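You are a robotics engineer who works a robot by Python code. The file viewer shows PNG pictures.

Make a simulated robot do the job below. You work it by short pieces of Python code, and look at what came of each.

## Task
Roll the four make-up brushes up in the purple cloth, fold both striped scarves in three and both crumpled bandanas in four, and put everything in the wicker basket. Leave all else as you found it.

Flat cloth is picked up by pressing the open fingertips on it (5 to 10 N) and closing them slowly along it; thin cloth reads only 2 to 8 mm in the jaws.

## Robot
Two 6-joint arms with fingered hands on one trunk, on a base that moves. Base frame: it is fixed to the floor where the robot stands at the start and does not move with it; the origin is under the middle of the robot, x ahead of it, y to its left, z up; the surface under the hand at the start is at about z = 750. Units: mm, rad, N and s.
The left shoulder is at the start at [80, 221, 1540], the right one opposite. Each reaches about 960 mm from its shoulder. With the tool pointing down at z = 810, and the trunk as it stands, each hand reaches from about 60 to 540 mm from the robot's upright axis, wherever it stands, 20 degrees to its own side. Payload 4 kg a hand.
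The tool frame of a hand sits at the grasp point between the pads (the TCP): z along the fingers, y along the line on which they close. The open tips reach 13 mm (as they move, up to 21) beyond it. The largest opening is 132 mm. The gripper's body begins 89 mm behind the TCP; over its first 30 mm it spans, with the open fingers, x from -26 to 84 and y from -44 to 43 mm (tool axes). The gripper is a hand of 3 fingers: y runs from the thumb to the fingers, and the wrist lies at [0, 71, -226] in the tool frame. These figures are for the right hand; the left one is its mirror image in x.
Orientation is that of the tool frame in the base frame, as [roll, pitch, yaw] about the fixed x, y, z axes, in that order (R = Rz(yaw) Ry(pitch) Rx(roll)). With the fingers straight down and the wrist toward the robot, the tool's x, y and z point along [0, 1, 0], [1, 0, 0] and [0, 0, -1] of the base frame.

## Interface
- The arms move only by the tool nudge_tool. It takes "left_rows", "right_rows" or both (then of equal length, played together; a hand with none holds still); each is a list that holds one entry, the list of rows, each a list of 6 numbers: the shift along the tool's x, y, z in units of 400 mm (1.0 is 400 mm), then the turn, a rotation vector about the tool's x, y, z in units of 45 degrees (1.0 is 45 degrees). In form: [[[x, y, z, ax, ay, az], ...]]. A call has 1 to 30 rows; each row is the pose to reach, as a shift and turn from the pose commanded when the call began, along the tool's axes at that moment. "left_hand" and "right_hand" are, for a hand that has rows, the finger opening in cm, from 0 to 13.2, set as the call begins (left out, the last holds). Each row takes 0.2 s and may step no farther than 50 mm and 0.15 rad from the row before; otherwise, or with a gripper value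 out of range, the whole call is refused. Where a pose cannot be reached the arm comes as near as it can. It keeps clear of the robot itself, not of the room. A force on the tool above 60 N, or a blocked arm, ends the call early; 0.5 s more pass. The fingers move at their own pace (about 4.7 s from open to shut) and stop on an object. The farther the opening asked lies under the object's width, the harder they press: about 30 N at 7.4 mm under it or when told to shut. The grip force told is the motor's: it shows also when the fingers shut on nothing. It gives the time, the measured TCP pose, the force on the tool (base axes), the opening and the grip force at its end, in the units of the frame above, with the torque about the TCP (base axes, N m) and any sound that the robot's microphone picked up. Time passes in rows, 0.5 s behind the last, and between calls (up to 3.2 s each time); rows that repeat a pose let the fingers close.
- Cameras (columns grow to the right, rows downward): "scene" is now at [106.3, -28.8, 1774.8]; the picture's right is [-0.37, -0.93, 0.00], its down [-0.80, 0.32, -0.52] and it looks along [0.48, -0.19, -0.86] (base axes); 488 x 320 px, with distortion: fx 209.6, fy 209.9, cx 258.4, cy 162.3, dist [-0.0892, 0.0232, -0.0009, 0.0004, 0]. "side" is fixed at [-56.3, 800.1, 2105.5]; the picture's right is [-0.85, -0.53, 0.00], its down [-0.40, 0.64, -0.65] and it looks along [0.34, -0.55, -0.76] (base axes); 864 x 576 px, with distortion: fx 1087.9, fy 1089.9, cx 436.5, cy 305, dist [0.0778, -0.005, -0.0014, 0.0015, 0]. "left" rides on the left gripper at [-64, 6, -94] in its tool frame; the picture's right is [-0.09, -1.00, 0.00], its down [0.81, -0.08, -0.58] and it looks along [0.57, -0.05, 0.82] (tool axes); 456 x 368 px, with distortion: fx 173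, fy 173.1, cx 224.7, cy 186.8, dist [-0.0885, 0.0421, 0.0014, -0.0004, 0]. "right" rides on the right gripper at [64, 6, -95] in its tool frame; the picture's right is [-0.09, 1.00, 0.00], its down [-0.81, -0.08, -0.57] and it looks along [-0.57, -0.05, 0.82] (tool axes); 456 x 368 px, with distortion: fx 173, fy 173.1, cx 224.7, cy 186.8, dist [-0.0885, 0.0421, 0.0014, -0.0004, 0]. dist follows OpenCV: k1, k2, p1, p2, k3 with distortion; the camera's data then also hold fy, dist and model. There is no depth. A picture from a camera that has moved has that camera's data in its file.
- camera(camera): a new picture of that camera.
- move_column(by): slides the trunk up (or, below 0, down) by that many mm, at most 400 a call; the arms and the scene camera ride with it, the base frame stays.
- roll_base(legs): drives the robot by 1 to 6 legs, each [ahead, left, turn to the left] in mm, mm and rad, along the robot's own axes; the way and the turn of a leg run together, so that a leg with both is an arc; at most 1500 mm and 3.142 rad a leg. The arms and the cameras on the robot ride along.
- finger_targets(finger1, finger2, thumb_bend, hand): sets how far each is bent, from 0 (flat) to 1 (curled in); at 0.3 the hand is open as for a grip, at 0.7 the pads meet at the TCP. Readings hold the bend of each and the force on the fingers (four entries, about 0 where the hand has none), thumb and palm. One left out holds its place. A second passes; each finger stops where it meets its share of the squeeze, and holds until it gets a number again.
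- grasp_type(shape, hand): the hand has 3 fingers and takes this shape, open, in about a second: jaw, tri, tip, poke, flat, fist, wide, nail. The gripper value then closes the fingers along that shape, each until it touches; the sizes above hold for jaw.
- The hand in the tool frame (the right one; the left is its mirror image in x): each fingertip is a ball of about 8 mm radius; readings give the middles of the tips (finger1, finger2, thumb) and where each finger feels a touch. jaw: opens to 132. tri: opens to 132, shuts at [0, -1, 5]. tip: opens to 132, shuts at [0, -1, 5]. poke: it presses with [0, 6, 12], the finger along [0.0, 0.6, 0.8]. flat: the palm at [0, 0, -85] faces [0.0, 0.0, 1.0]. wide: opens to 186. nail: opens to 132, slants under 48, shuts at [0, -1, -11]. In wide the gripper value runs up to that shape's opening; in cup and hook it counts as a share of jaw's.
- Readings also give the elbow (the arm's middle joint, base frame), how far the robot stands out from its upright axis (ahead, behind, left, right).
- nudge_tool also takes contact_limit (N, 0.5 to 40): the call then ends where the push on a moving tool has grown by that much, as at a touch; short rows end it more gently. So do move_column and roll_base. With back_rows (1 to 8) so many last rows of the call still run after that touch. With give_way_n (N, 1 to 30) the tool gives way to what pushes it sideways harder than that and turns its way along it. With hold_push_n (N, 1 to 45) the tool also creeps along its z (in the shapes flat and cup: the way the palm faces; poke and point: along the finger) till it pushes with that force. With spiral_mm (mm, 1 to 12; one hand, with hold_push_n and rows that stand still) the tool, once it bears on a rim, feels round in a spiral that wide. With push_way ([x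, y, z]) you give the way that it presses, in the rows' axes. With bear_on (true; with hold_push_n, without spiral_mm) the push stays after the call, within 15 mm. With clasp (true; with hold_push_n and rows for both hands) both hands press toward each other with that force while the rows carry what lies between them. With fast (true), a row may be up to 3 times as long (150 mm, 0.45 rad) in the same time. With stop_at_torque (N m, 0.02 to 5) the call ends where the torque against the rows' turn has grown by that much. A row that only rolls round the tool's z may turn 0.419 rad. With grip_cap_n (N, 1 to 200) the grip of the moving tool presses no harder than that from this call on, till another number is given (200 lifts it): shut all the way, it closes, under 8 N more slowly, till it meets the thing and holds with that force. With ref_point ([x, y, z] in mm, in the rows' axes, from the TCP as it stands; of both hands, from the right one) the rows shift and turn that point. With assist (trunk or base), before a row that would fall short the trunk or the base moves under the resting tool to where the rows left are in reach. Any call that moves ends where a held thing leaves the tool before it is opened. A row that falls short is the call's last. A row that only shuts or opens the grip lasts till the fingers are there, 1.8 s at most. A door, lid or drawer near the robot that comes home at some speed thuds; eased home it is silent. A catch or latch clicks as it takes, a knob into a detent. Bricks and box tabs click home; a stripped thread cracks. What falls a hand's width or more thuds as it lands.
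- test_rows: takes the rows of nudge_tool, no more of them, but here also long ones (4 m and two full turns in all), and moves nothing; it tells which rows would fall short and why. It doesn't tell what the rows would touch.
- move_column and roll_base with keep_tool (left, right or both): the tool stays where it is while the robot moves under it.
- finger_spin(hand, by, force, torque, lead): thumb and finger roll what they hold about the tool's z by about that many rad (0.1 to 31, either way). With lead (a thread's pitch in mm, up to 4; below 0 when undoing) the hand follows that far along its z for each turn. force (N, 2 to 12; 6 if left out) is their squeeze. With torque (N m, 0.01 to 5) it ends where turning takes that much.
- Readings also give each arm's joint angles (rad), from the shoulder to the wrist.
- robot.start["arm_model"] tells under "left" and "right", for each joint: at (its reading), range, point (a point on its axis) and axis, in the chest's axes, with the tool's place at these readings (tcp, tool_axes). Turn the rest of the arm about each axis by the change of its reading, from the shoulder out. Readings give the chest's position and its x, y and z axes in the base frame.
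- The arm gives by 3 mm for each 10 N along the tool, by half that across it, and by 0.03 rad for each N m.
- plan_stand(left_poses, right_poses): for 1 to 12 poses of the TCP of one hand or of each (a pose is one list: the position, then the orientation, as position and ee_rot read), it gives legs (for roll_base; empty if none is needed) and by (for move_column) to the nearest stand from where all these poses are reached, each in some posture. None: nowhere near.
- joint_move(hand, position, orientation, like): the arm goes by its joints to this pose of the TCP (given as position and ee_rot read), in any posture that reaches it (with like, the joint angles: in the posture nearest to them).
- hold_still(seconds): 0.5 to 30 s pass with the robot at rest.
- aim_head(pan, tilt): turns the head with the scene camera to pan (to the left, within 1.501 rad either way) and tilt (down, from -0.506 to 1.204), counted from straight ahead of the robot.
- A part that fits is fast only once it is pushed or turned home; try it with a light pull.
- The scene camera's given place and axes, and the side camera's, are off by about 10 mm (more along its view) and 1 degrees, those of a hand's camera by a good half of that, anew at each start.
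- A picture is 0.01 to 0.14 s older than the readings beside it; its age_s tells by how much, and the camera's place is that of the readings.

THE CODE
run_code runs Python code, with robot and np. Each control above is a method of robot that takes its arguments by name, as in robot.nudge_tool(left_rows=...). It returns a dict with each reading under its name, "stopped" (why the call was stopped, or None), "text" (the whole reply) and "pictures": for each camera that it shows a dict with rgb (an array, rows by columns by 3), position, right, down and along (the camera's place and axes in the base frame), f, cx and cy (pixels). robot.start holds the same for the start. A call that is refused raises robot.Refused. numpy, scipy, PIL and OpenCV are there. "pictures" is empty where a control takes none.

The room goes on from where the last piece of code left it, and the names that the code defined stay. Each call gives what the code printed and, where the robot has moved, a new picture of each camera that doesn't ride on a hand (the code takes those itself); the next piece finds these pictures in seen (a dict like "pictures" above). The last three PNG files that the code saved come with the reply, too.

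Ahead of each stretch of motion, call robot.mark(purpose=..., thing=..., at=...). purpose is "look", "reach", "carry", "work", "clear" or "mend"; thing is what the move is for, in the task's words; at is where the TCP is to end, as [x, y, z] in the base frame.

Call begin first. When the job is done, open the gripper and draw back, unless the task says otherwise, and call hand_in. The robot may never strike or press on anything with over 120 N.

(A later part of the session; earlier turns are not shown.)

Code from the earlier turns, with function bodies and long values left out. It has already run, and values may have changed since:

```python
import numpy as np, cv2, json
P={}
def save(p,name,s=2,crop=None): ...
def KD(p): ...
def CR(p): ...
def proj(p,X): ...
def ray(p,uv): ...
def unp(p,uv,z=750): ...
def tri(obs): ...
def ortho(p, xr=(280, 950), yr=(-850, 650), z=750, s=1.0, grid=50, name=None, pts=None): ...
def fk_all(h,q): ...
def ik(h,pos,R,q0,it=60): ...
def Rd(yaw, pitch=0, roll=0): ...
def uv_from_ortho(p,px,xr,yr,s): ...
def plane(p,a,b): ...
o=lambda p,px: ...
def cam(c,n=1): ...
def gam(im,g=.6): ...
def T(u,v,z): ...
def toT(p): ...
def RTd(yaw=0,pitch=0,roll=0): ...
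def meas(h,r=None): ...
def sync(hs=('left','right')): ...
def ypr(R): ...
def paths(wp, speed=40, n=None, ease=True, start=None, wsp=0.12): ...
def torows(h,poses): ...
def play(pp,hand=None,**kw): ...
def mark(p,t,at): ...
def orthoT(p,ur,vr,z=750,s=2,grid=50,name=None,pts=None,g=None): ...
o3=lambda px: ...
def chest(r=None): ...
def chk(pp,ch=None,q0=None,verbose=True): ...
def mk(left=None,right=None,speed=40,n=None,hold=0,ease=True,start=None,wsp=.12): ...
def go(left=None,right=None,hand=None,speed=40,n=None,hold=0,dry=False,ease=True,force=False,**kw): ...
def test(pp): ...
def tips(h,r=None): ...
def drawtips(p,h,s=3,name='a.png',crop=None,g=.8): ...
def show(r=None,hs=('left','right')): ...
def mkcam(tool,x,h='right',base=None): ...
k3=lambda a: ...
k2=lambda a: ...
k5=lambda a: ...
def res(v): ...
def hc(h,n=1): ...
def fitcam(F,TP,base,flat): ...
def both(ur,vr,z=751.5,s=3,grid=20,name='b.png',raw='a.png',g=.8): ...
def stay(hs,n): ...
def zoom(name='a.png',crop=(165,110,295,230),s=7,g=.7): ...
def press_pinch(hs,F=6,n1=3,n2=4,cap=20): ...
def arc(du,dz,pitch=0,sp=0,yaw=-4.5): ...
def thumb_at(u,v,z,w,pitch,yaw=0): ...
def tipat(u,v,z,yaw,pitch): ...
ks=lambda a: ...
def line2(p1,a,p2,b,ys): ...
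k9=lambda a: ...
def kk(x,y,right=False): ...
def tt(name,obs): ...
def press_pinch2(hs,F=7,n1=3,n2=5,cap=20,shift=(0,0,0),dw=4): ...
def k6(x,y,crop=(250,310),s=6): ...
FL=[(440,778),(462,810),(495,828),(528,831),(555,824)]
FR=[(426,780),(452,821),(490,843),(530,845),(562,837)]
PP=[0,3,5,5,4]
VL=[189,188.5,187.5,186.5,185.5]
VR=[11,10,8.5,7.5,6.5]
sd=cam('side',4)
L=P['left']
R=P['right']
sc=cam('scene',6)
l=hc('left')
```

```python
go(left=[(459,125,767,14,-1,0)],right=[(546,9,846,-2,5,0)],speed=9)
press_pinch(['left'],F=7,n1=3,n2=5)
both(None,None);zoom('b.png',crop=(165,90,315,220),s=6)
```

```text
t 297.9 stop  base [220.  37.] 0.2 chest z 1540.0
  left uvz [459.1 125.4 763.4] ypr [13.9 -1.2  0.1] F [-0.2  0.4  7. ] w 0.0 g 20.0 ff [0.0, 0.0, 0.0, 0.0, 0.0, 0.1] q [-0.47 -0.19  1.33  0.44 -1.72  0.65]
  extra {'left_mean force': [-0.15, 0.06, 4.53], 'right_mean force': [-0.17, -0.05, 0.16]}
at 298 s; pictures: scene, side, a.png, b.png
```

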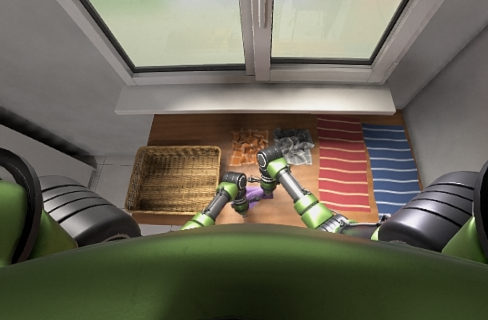

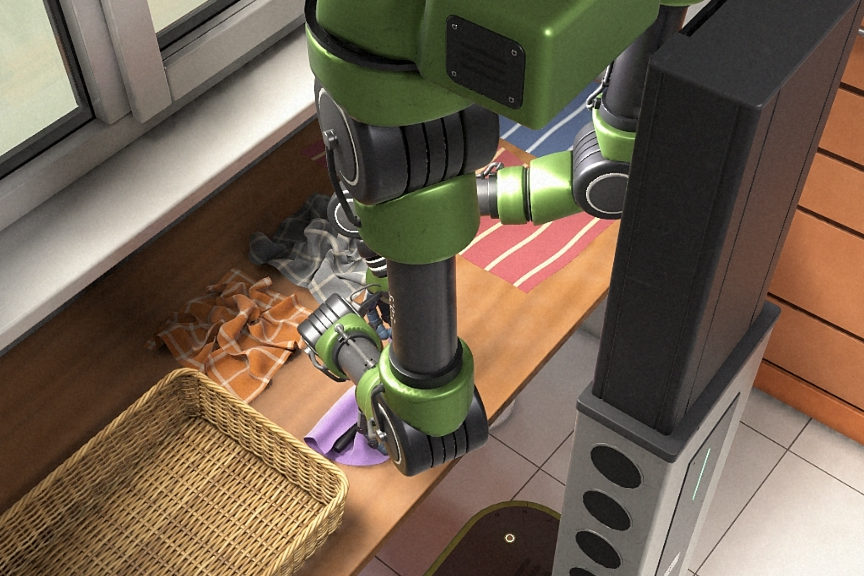

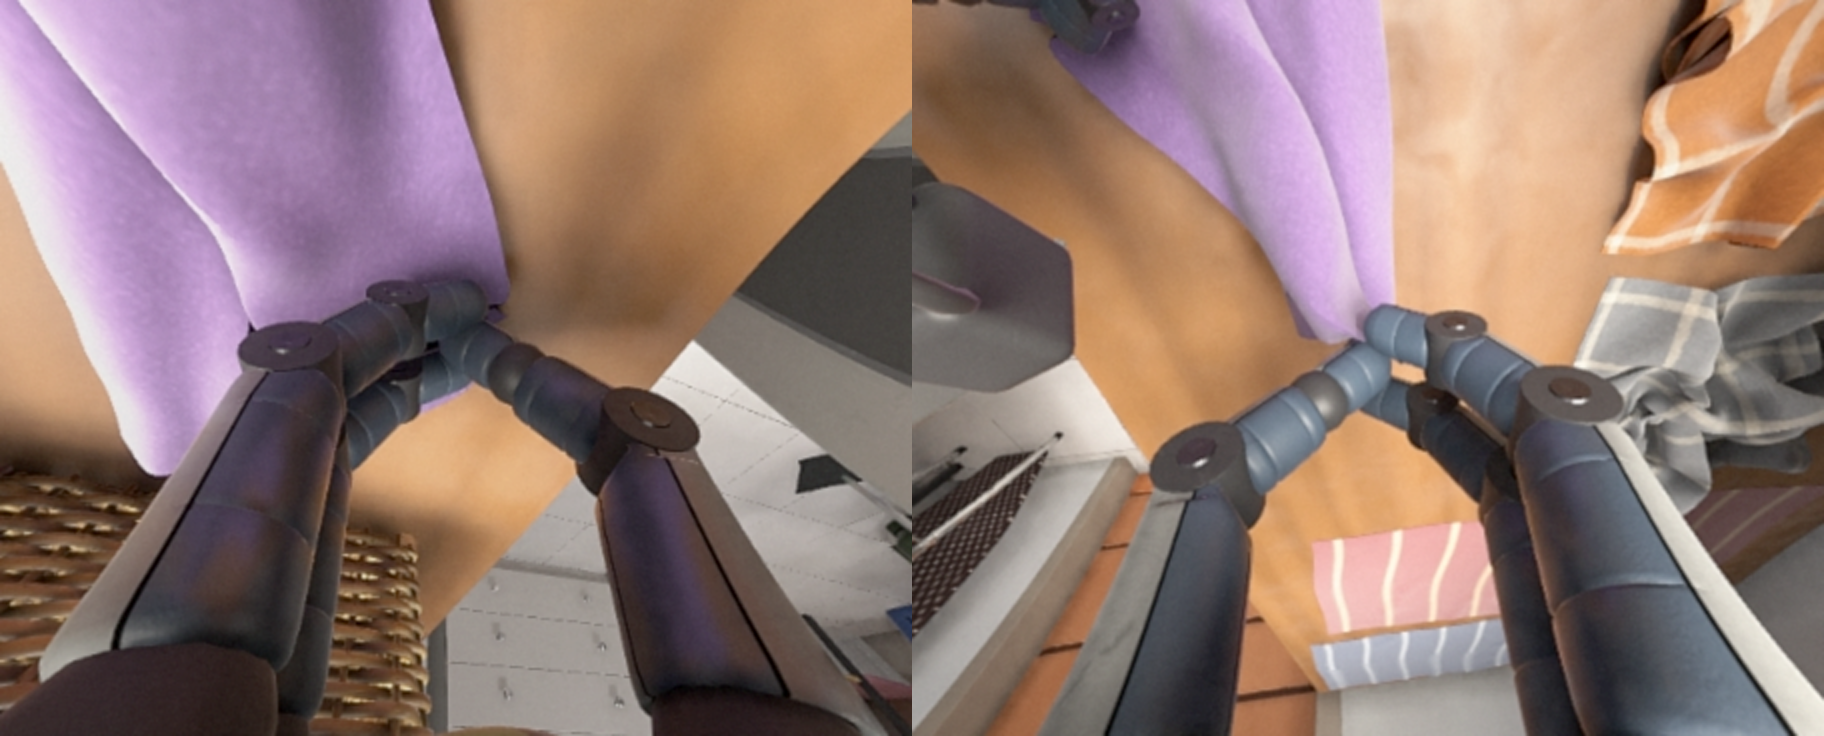

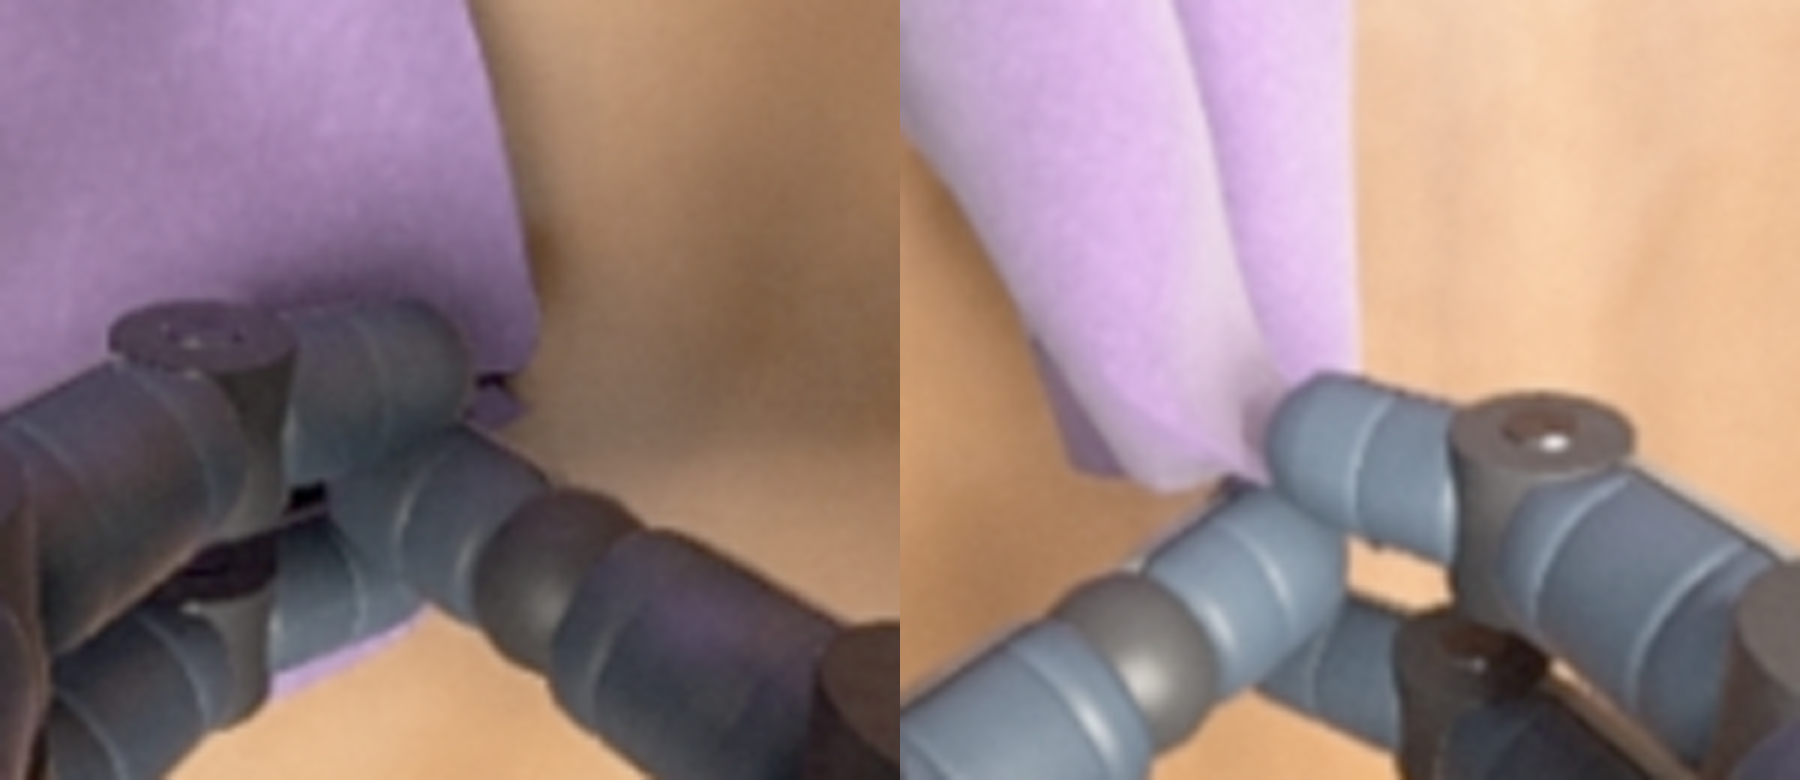

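```python
go(left=[(460,126,774,14,-1,0),(463,131,786,12,0,0)],speed=7,hold=1)
show()
both(None,None);zoom('b.png',crop=(165,90,315,220),s=6)
```

```text
t 299.9 stop  base [220.  37.] 0.2 chest z 1540.0
  left uvz [462.2 130.7 786.4] ypr [12.3 -0.   0.1] F [-1.1 -0.1 -0.6] w 0.0 g 3.0 ff [0.1, 0.1, 0.0, 0.0, 0.0, 0.0] q [-0.46 -0.23  1.45  0.42 -1.78  0.64]
  right uvz [546.4   8.  844.8] ypr [-2.1  5.1 -0.4] F [-0.3 -0.   0.2] w 0.0 g 19.6 ff [0.1, 0.0, 0.0, 0.0, 0.0, 0.0] q [-0.56 -0.05  1.48  0.35 -1.92  0.65]
at 300 s; pictures: scene, side, a.png, b.png
```

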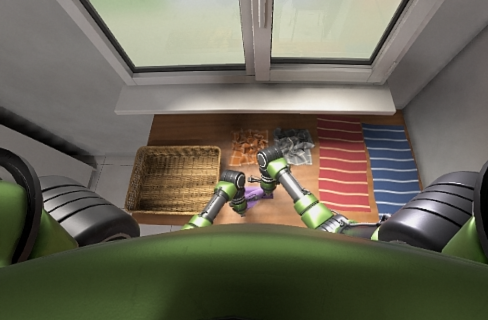

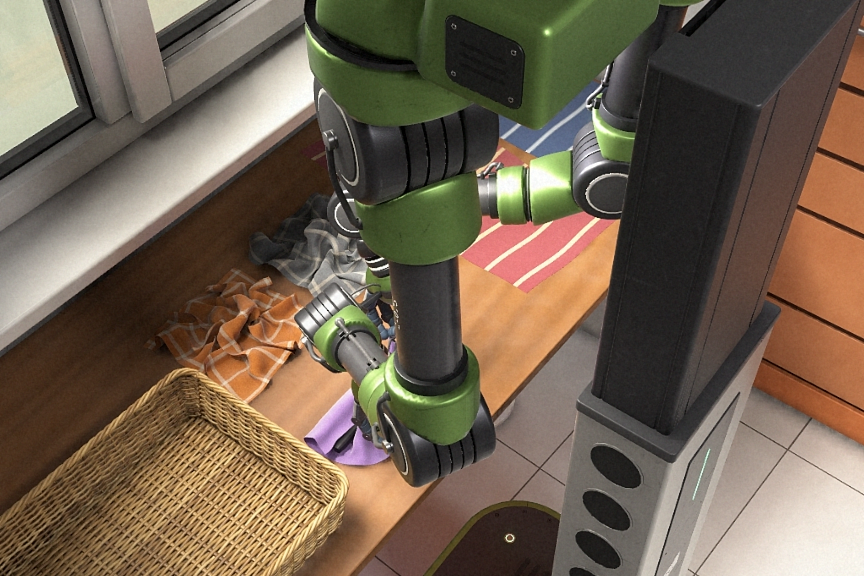

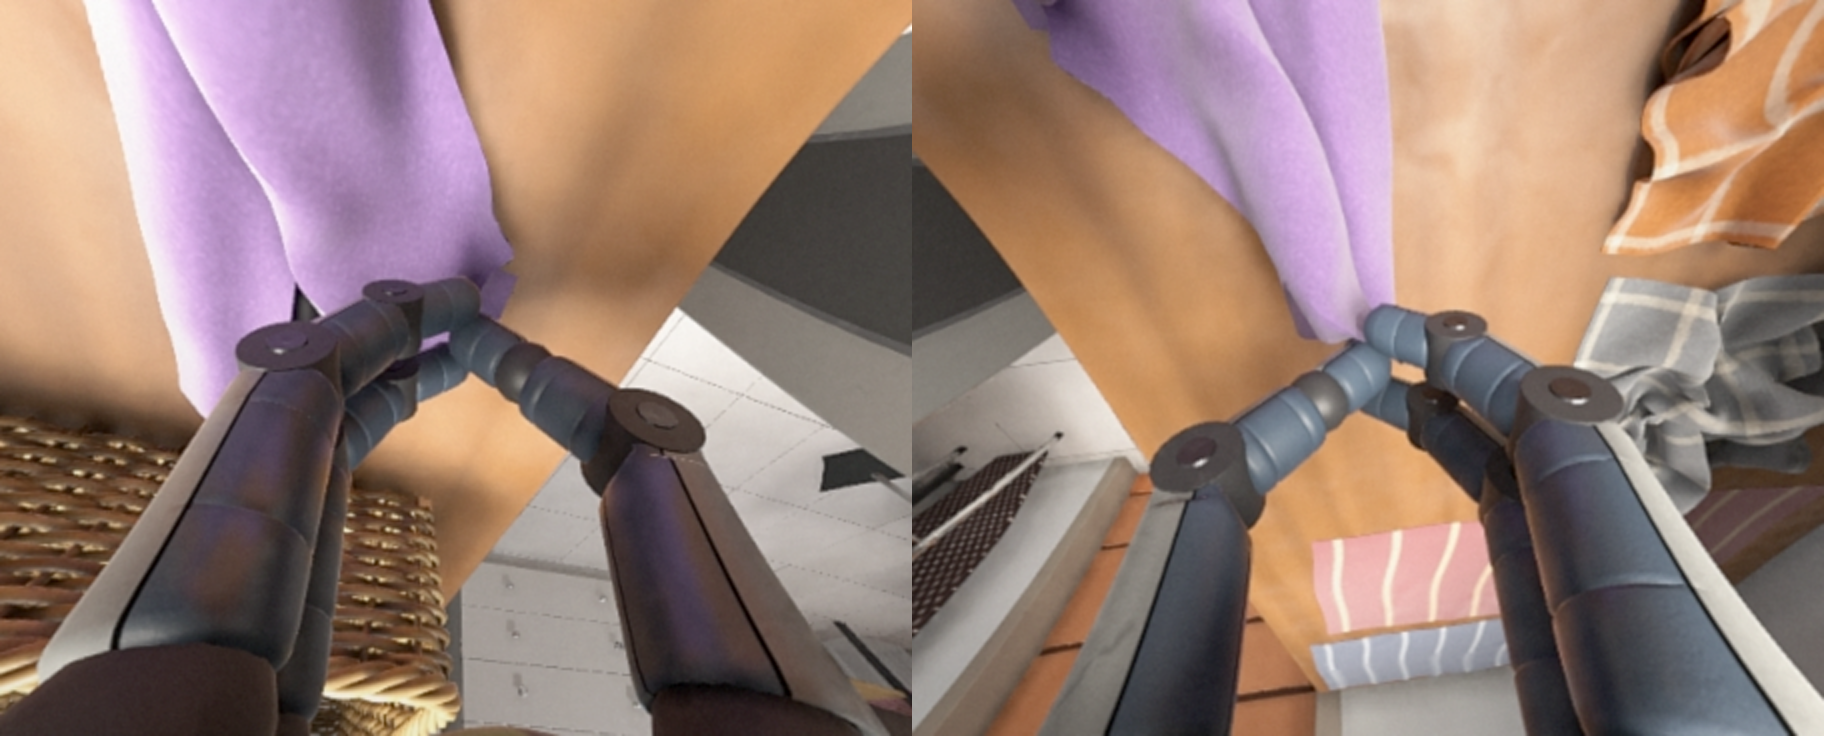

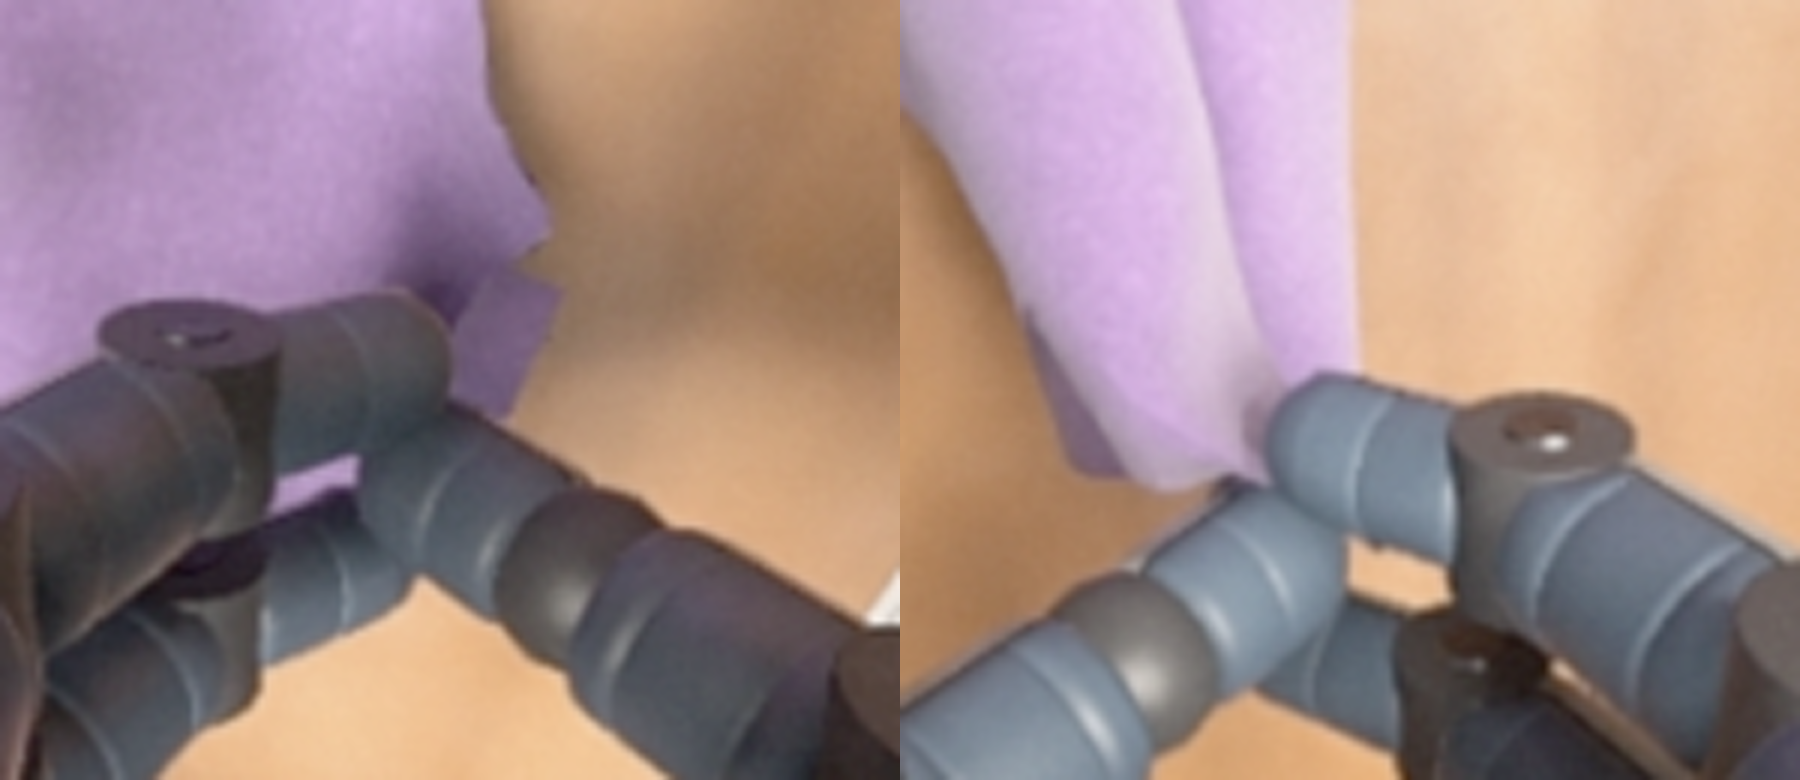

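```python
La=P['left']
go(left=[(458,122,790,14,0,0)],n=3,hand={'left':38},hold=4)
show()
l=hc('left');both(None,None)
orthoT(l,(400,540),(60,210),752,5.5,10,name='b.png',pts=toT(tips('left')),g=.9);
zoom('c.png',crop=(165,70,315,200),s=6)
```

```text
t 303.3 stop  base [220.  37.] 0.2 chest z 1540.0
  left uvz [457.9 121.6 790. ] ypr [13.9 -0.1  0.1] F [-0.3 -0.4 -0.8] w 38.0 g 0.1 ff [0.1, 0.0, 0.1, 0.0, 0.0, 0.1] q [-0.49 -0.24  1.47  0.45 -1.76  0.7 ]
  right uvz [546.4   8.  844.8] ypr [-2.1  5.1 -0.4] F [-0.3 -0.1  0.2] w 0.0 g 20.0 ff [0.0, 0.0, 0.1, 0.1, 0.1, 0.0] q [-0.56 -0.05  1.48  0.35 -1.92  0.65]
  extra {'left_mean force': [-0.41, -0.22, -0.83], 'right_mean force': [-0.18, -0.06, 0.12]}
at 303 s; pictures: scene, side, a.png, b.png, c.png
```

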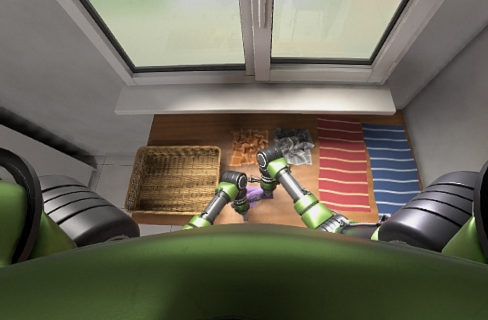

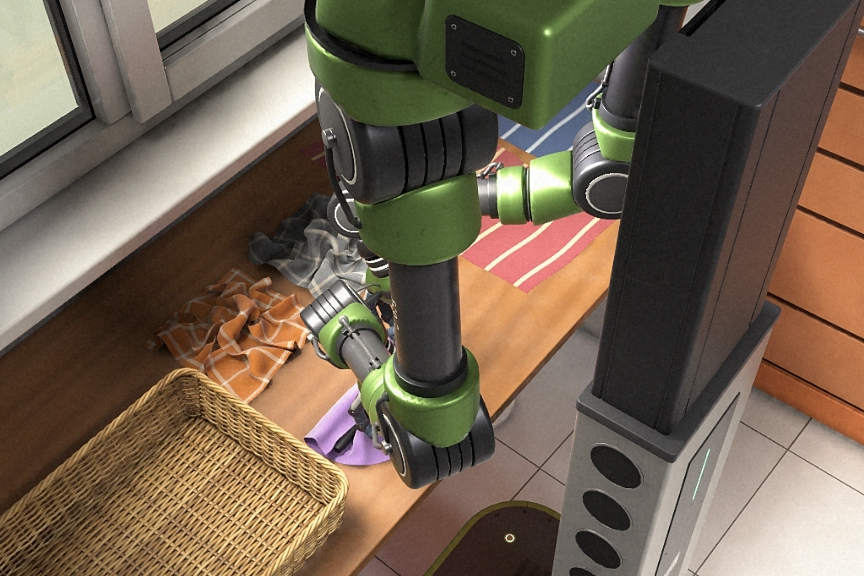

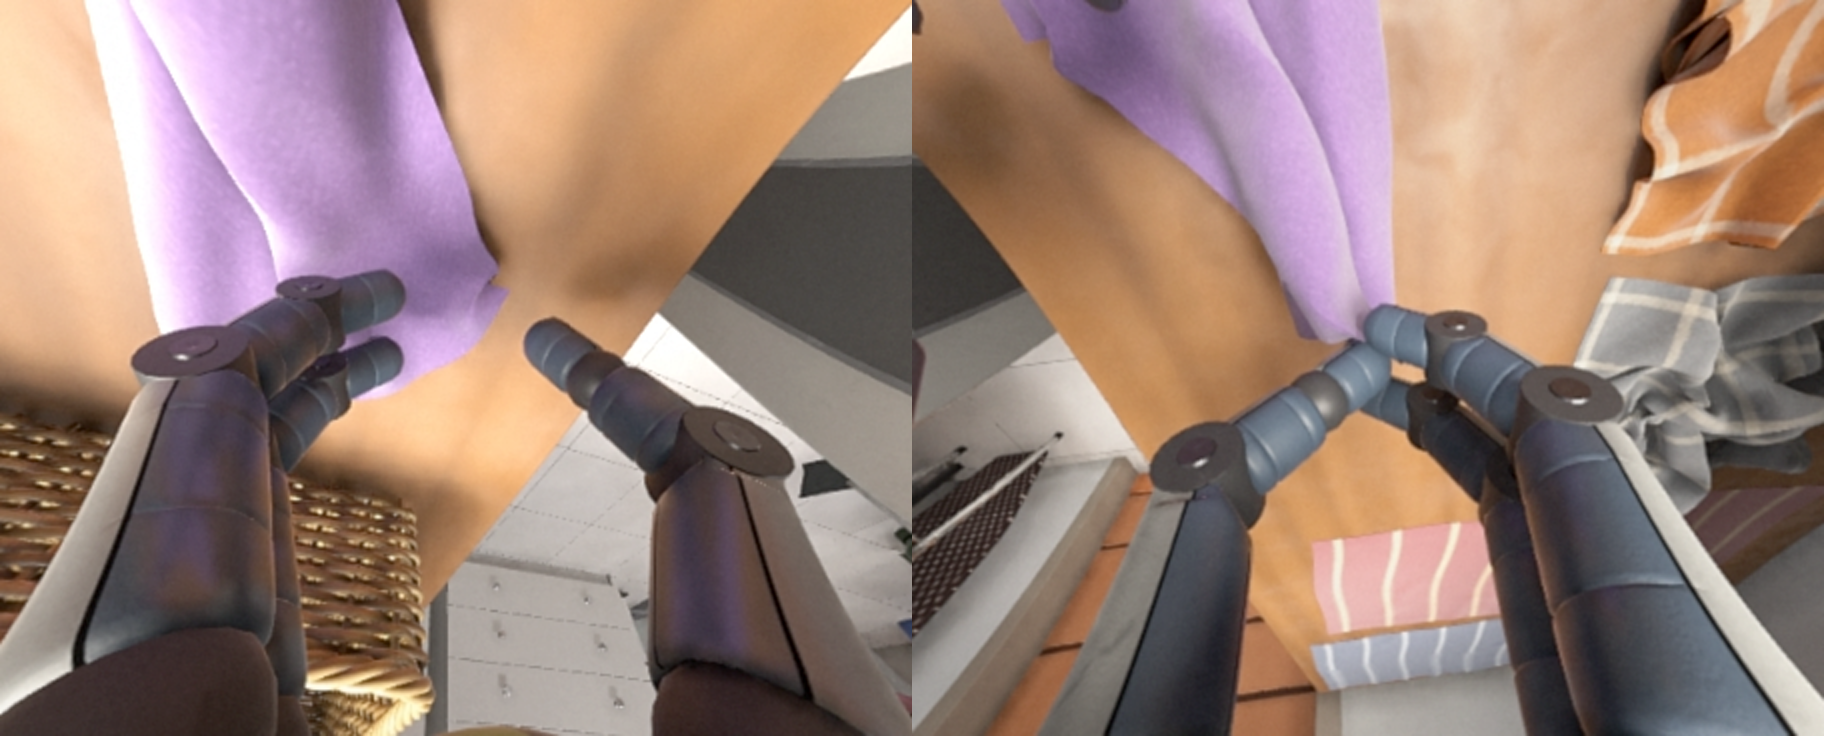

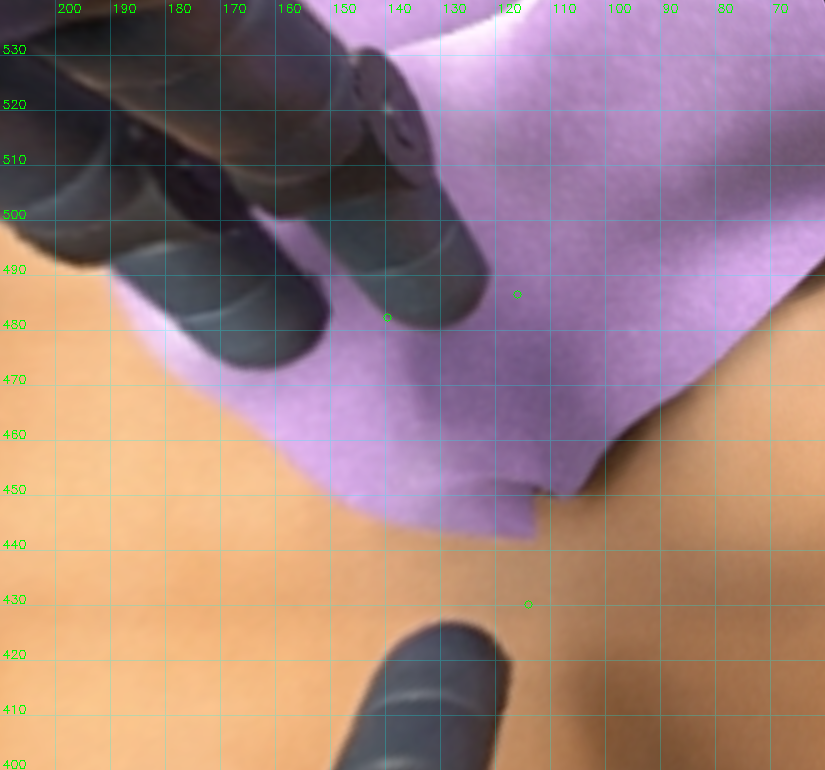

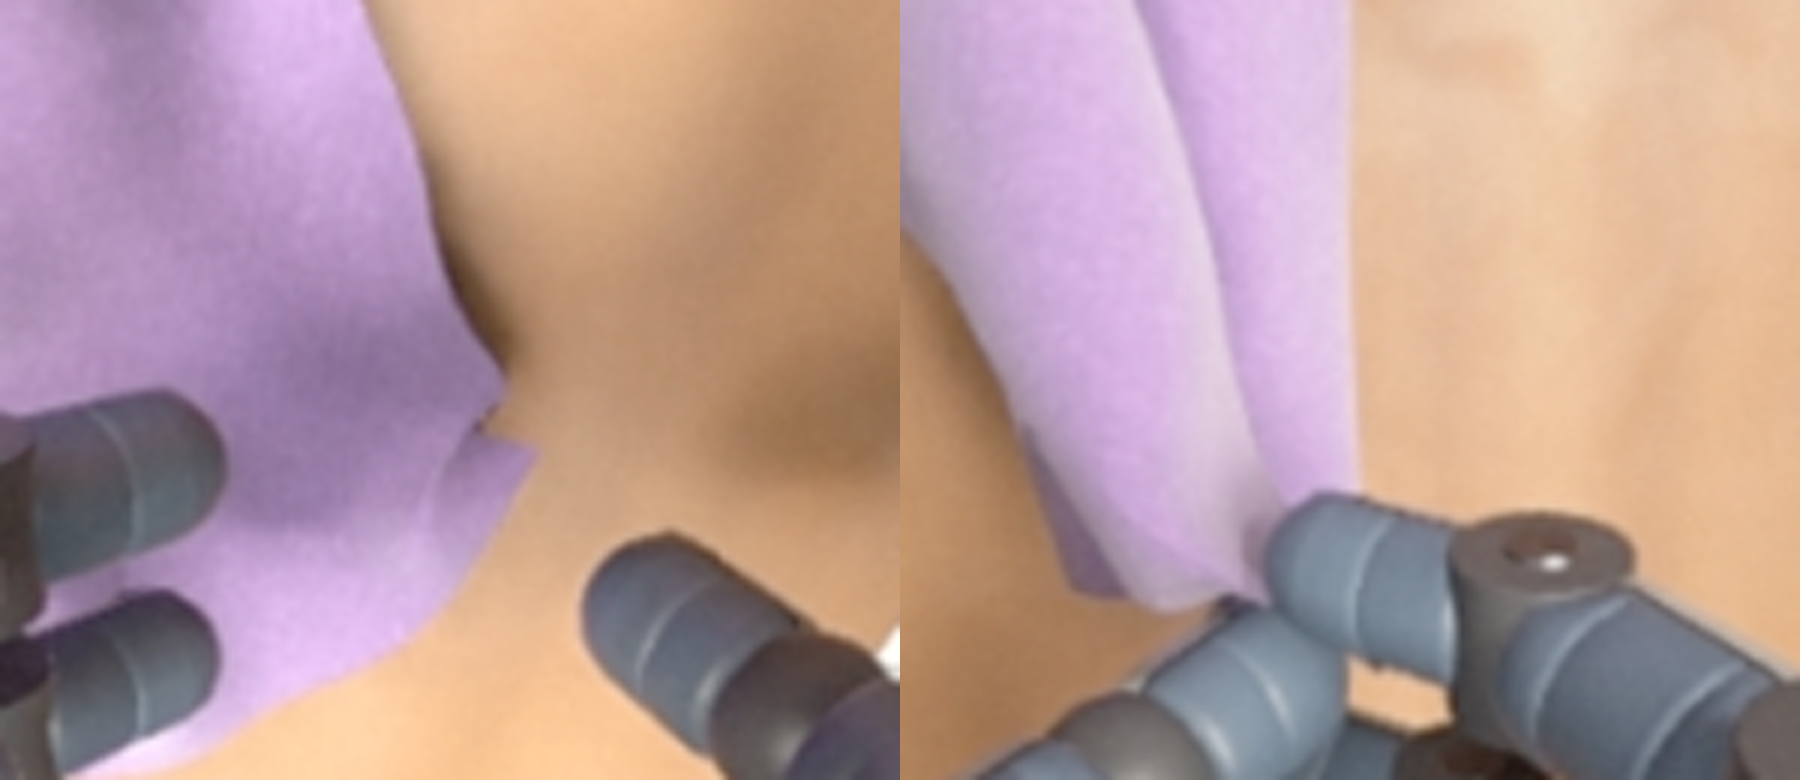

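```python
def curve3(p,ptsp,q,ptsq,zs=np.arange(748,850,.5)):
    # for each pixel of p, the height at which its ray projects nearest onto polyline in q
    Q=np.array(ptsq,float);out=[]
    for uv in ptsp:
        best=None
        X=np.array([unp(p,np.array([uv],float),z)[0] for z in zs]);W=proj(q,X)
        for x,w in zip(X,W):
            if np.isnan(w).any(): continue
            d=min(np.linalg.norm(w-(a+np.clip((w-a)@(b-a)/((b-a)@(b-a)),0,1)*(b-a))) for a,b in zip(Q[:-1],Q[1:]))
            if best is None or d<best[0]: best=(d,x)
        out.append(toT(best[1]));print(np.round(toT(best[1]),1),round(best[0],1))
    return out
L=P['left'];R=P['right']
tt('kink',[(L,kk(497,272)),(R,kk(1053,62,1))])
tt('tip',[(L,kk(509,290)),(R,kk(1024,40,1))])
curve3(L,[kk(*a) for a in [(482,240),(473,205),(455,150),(435,90),(415,35)]],R,[kk(*a,1) for a in [(1053,62),(1075,83),(1105,102),(1150,140),(1200,180),(1245,222),(1270,258),(1290,295),(1305,325),(1330,341)]]);
```

```text
kink [452.4 104.3 763.7] [[np.float64(0.0), np.float64(-0.1)], [np.float64(-0.1), np.float64(-0.1)]]
tip [443.8 110.7 757.8] [[np.float64(0.0), np.float64(-0.3)], [np.float64(-0.4), np.float64(-0.4)]]
[462.2  95.  768. ] 0.0
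[468.3  86.7 763.5] 0.0
[479.   74.1 764. ] 0.1
[488.9  62.5 765. ] 0.0
[496.4  54.6 770. ] 0.1
at 303 s; pictures: none, as the robot has not moved
```

```python
pp=go(left=[(461,108,787,28,1,0),(463.5,102,778,38,2,0),(464,101.5,767.5,40,2,0)],speed=9,dry=True)
test(pp)
```

```text
chk left 7 rows; bad [] margin(rad,joint,row) (0.26, 5.0, 0.0) maxdq 0.08
test 7 rows: ['every row is in reach']
at 303 s; pictures: scene, side
```

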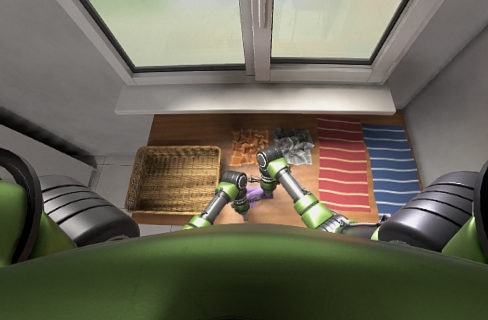

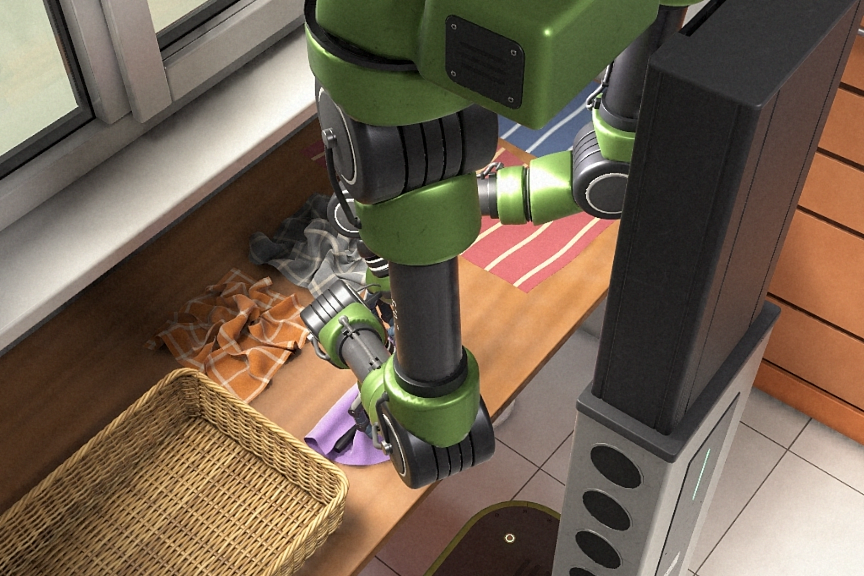

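```python
play(pp,hand={'left':28})
show()
both(None,None);zoom('b.png',crop=(165,90,315,220),s=6)
```

```text
t 305.1 stop  base [220.  37.] 0.2 chest z 1540.0
  left uvz [463.1 101.6 768. ] ypr [40.1  1.8  0.1] F [-0.6  0.1  0.2] w 27.3 g 0.0 ff [0.0, 0.0, 0.1, 0.0, 0.0, 0.1] q [-0.5  -0.26  1.42  0.63 -1.45  1.01]
  right uvz [546.4   8.  844.8] ypr [-2.1  5.1 -0.4] F [ 0.  -0.1  0. ] w 0.0 g 20.0 ff [0.1, 0.0, 0.1, 0.0, 0.1, 0.0] q [-0.56 -0.05  1.48  0.35 -1.92  0.65]
at 305 s; pictures: scene, side, a.png, b.png
```

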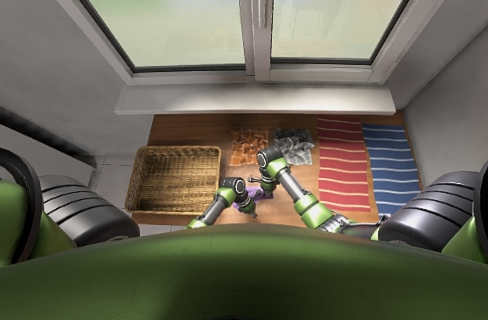

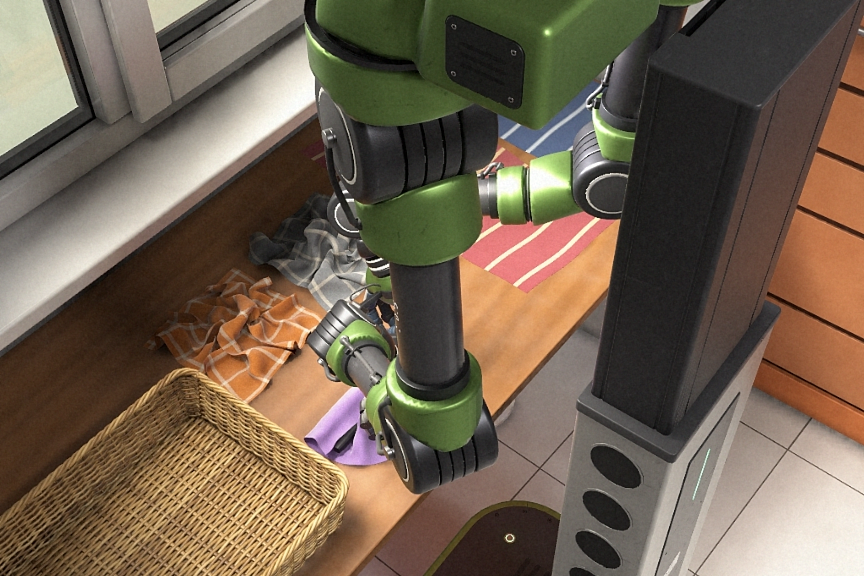

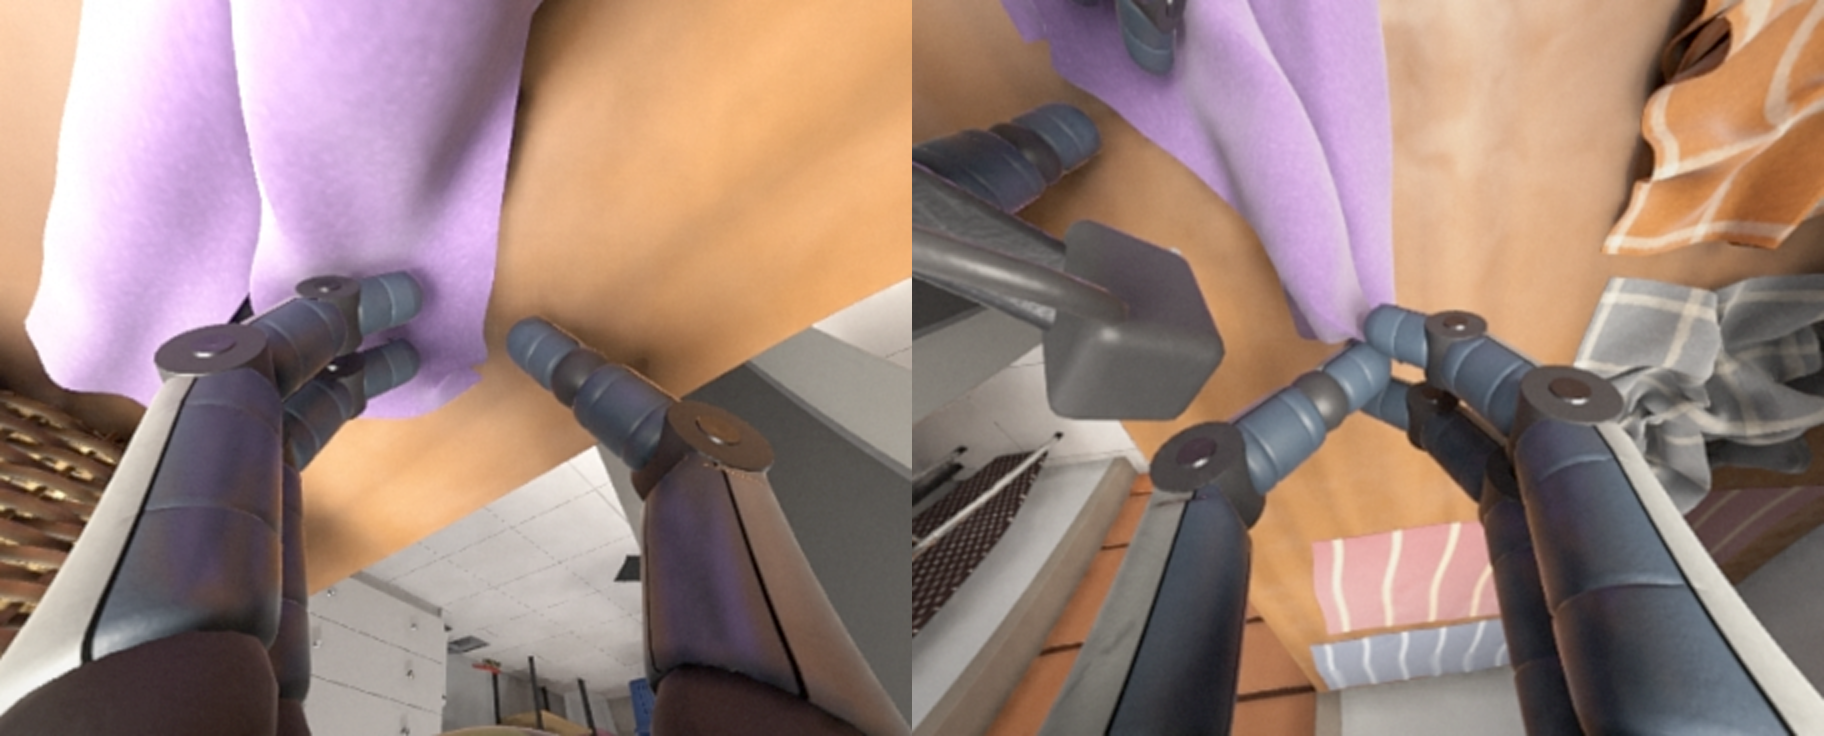

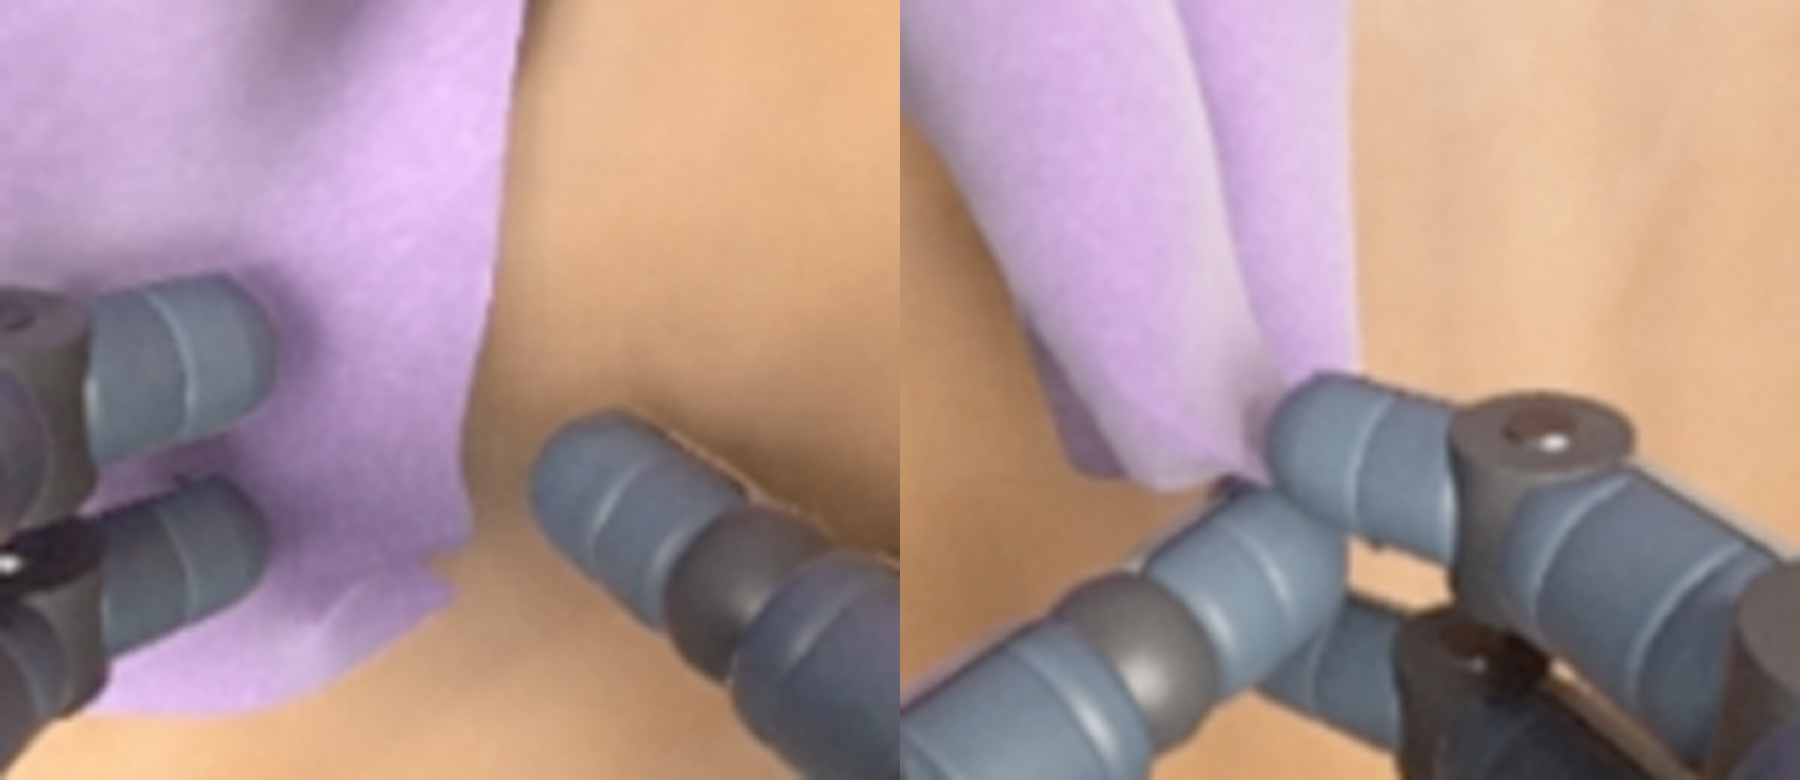

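```python
go(left=[(464,101.5,765,40,1,0)],n=1,ease=False)
press_pinch(['left'],F=4,n1=2,n2=6)
both(None,None);zoom('b.png',crop=(165,90,315,220),s=6)
```

```text
t 309.9 stop  base [220.  37.] 0.2 chest z 1540.0
  left uvz [463.5 101.3 765.4] ypr [40.1  1.3 -0.1] F [-1.  -0.5  3.7] w 0.0 g 20.2 ff [0.0, 0.0, 0.0, 0.1, 0.1, 0.1] q [-0.49 -0.25  1.4   0.63 -1.46  1.  ]
  extra {'left_mean force': [-0.76, -0.25, 3.38], 'right_mean force': [-0.21, -0.07, 0.15]}
at 310 s; pictures: scene, side, a.png, b.png
```

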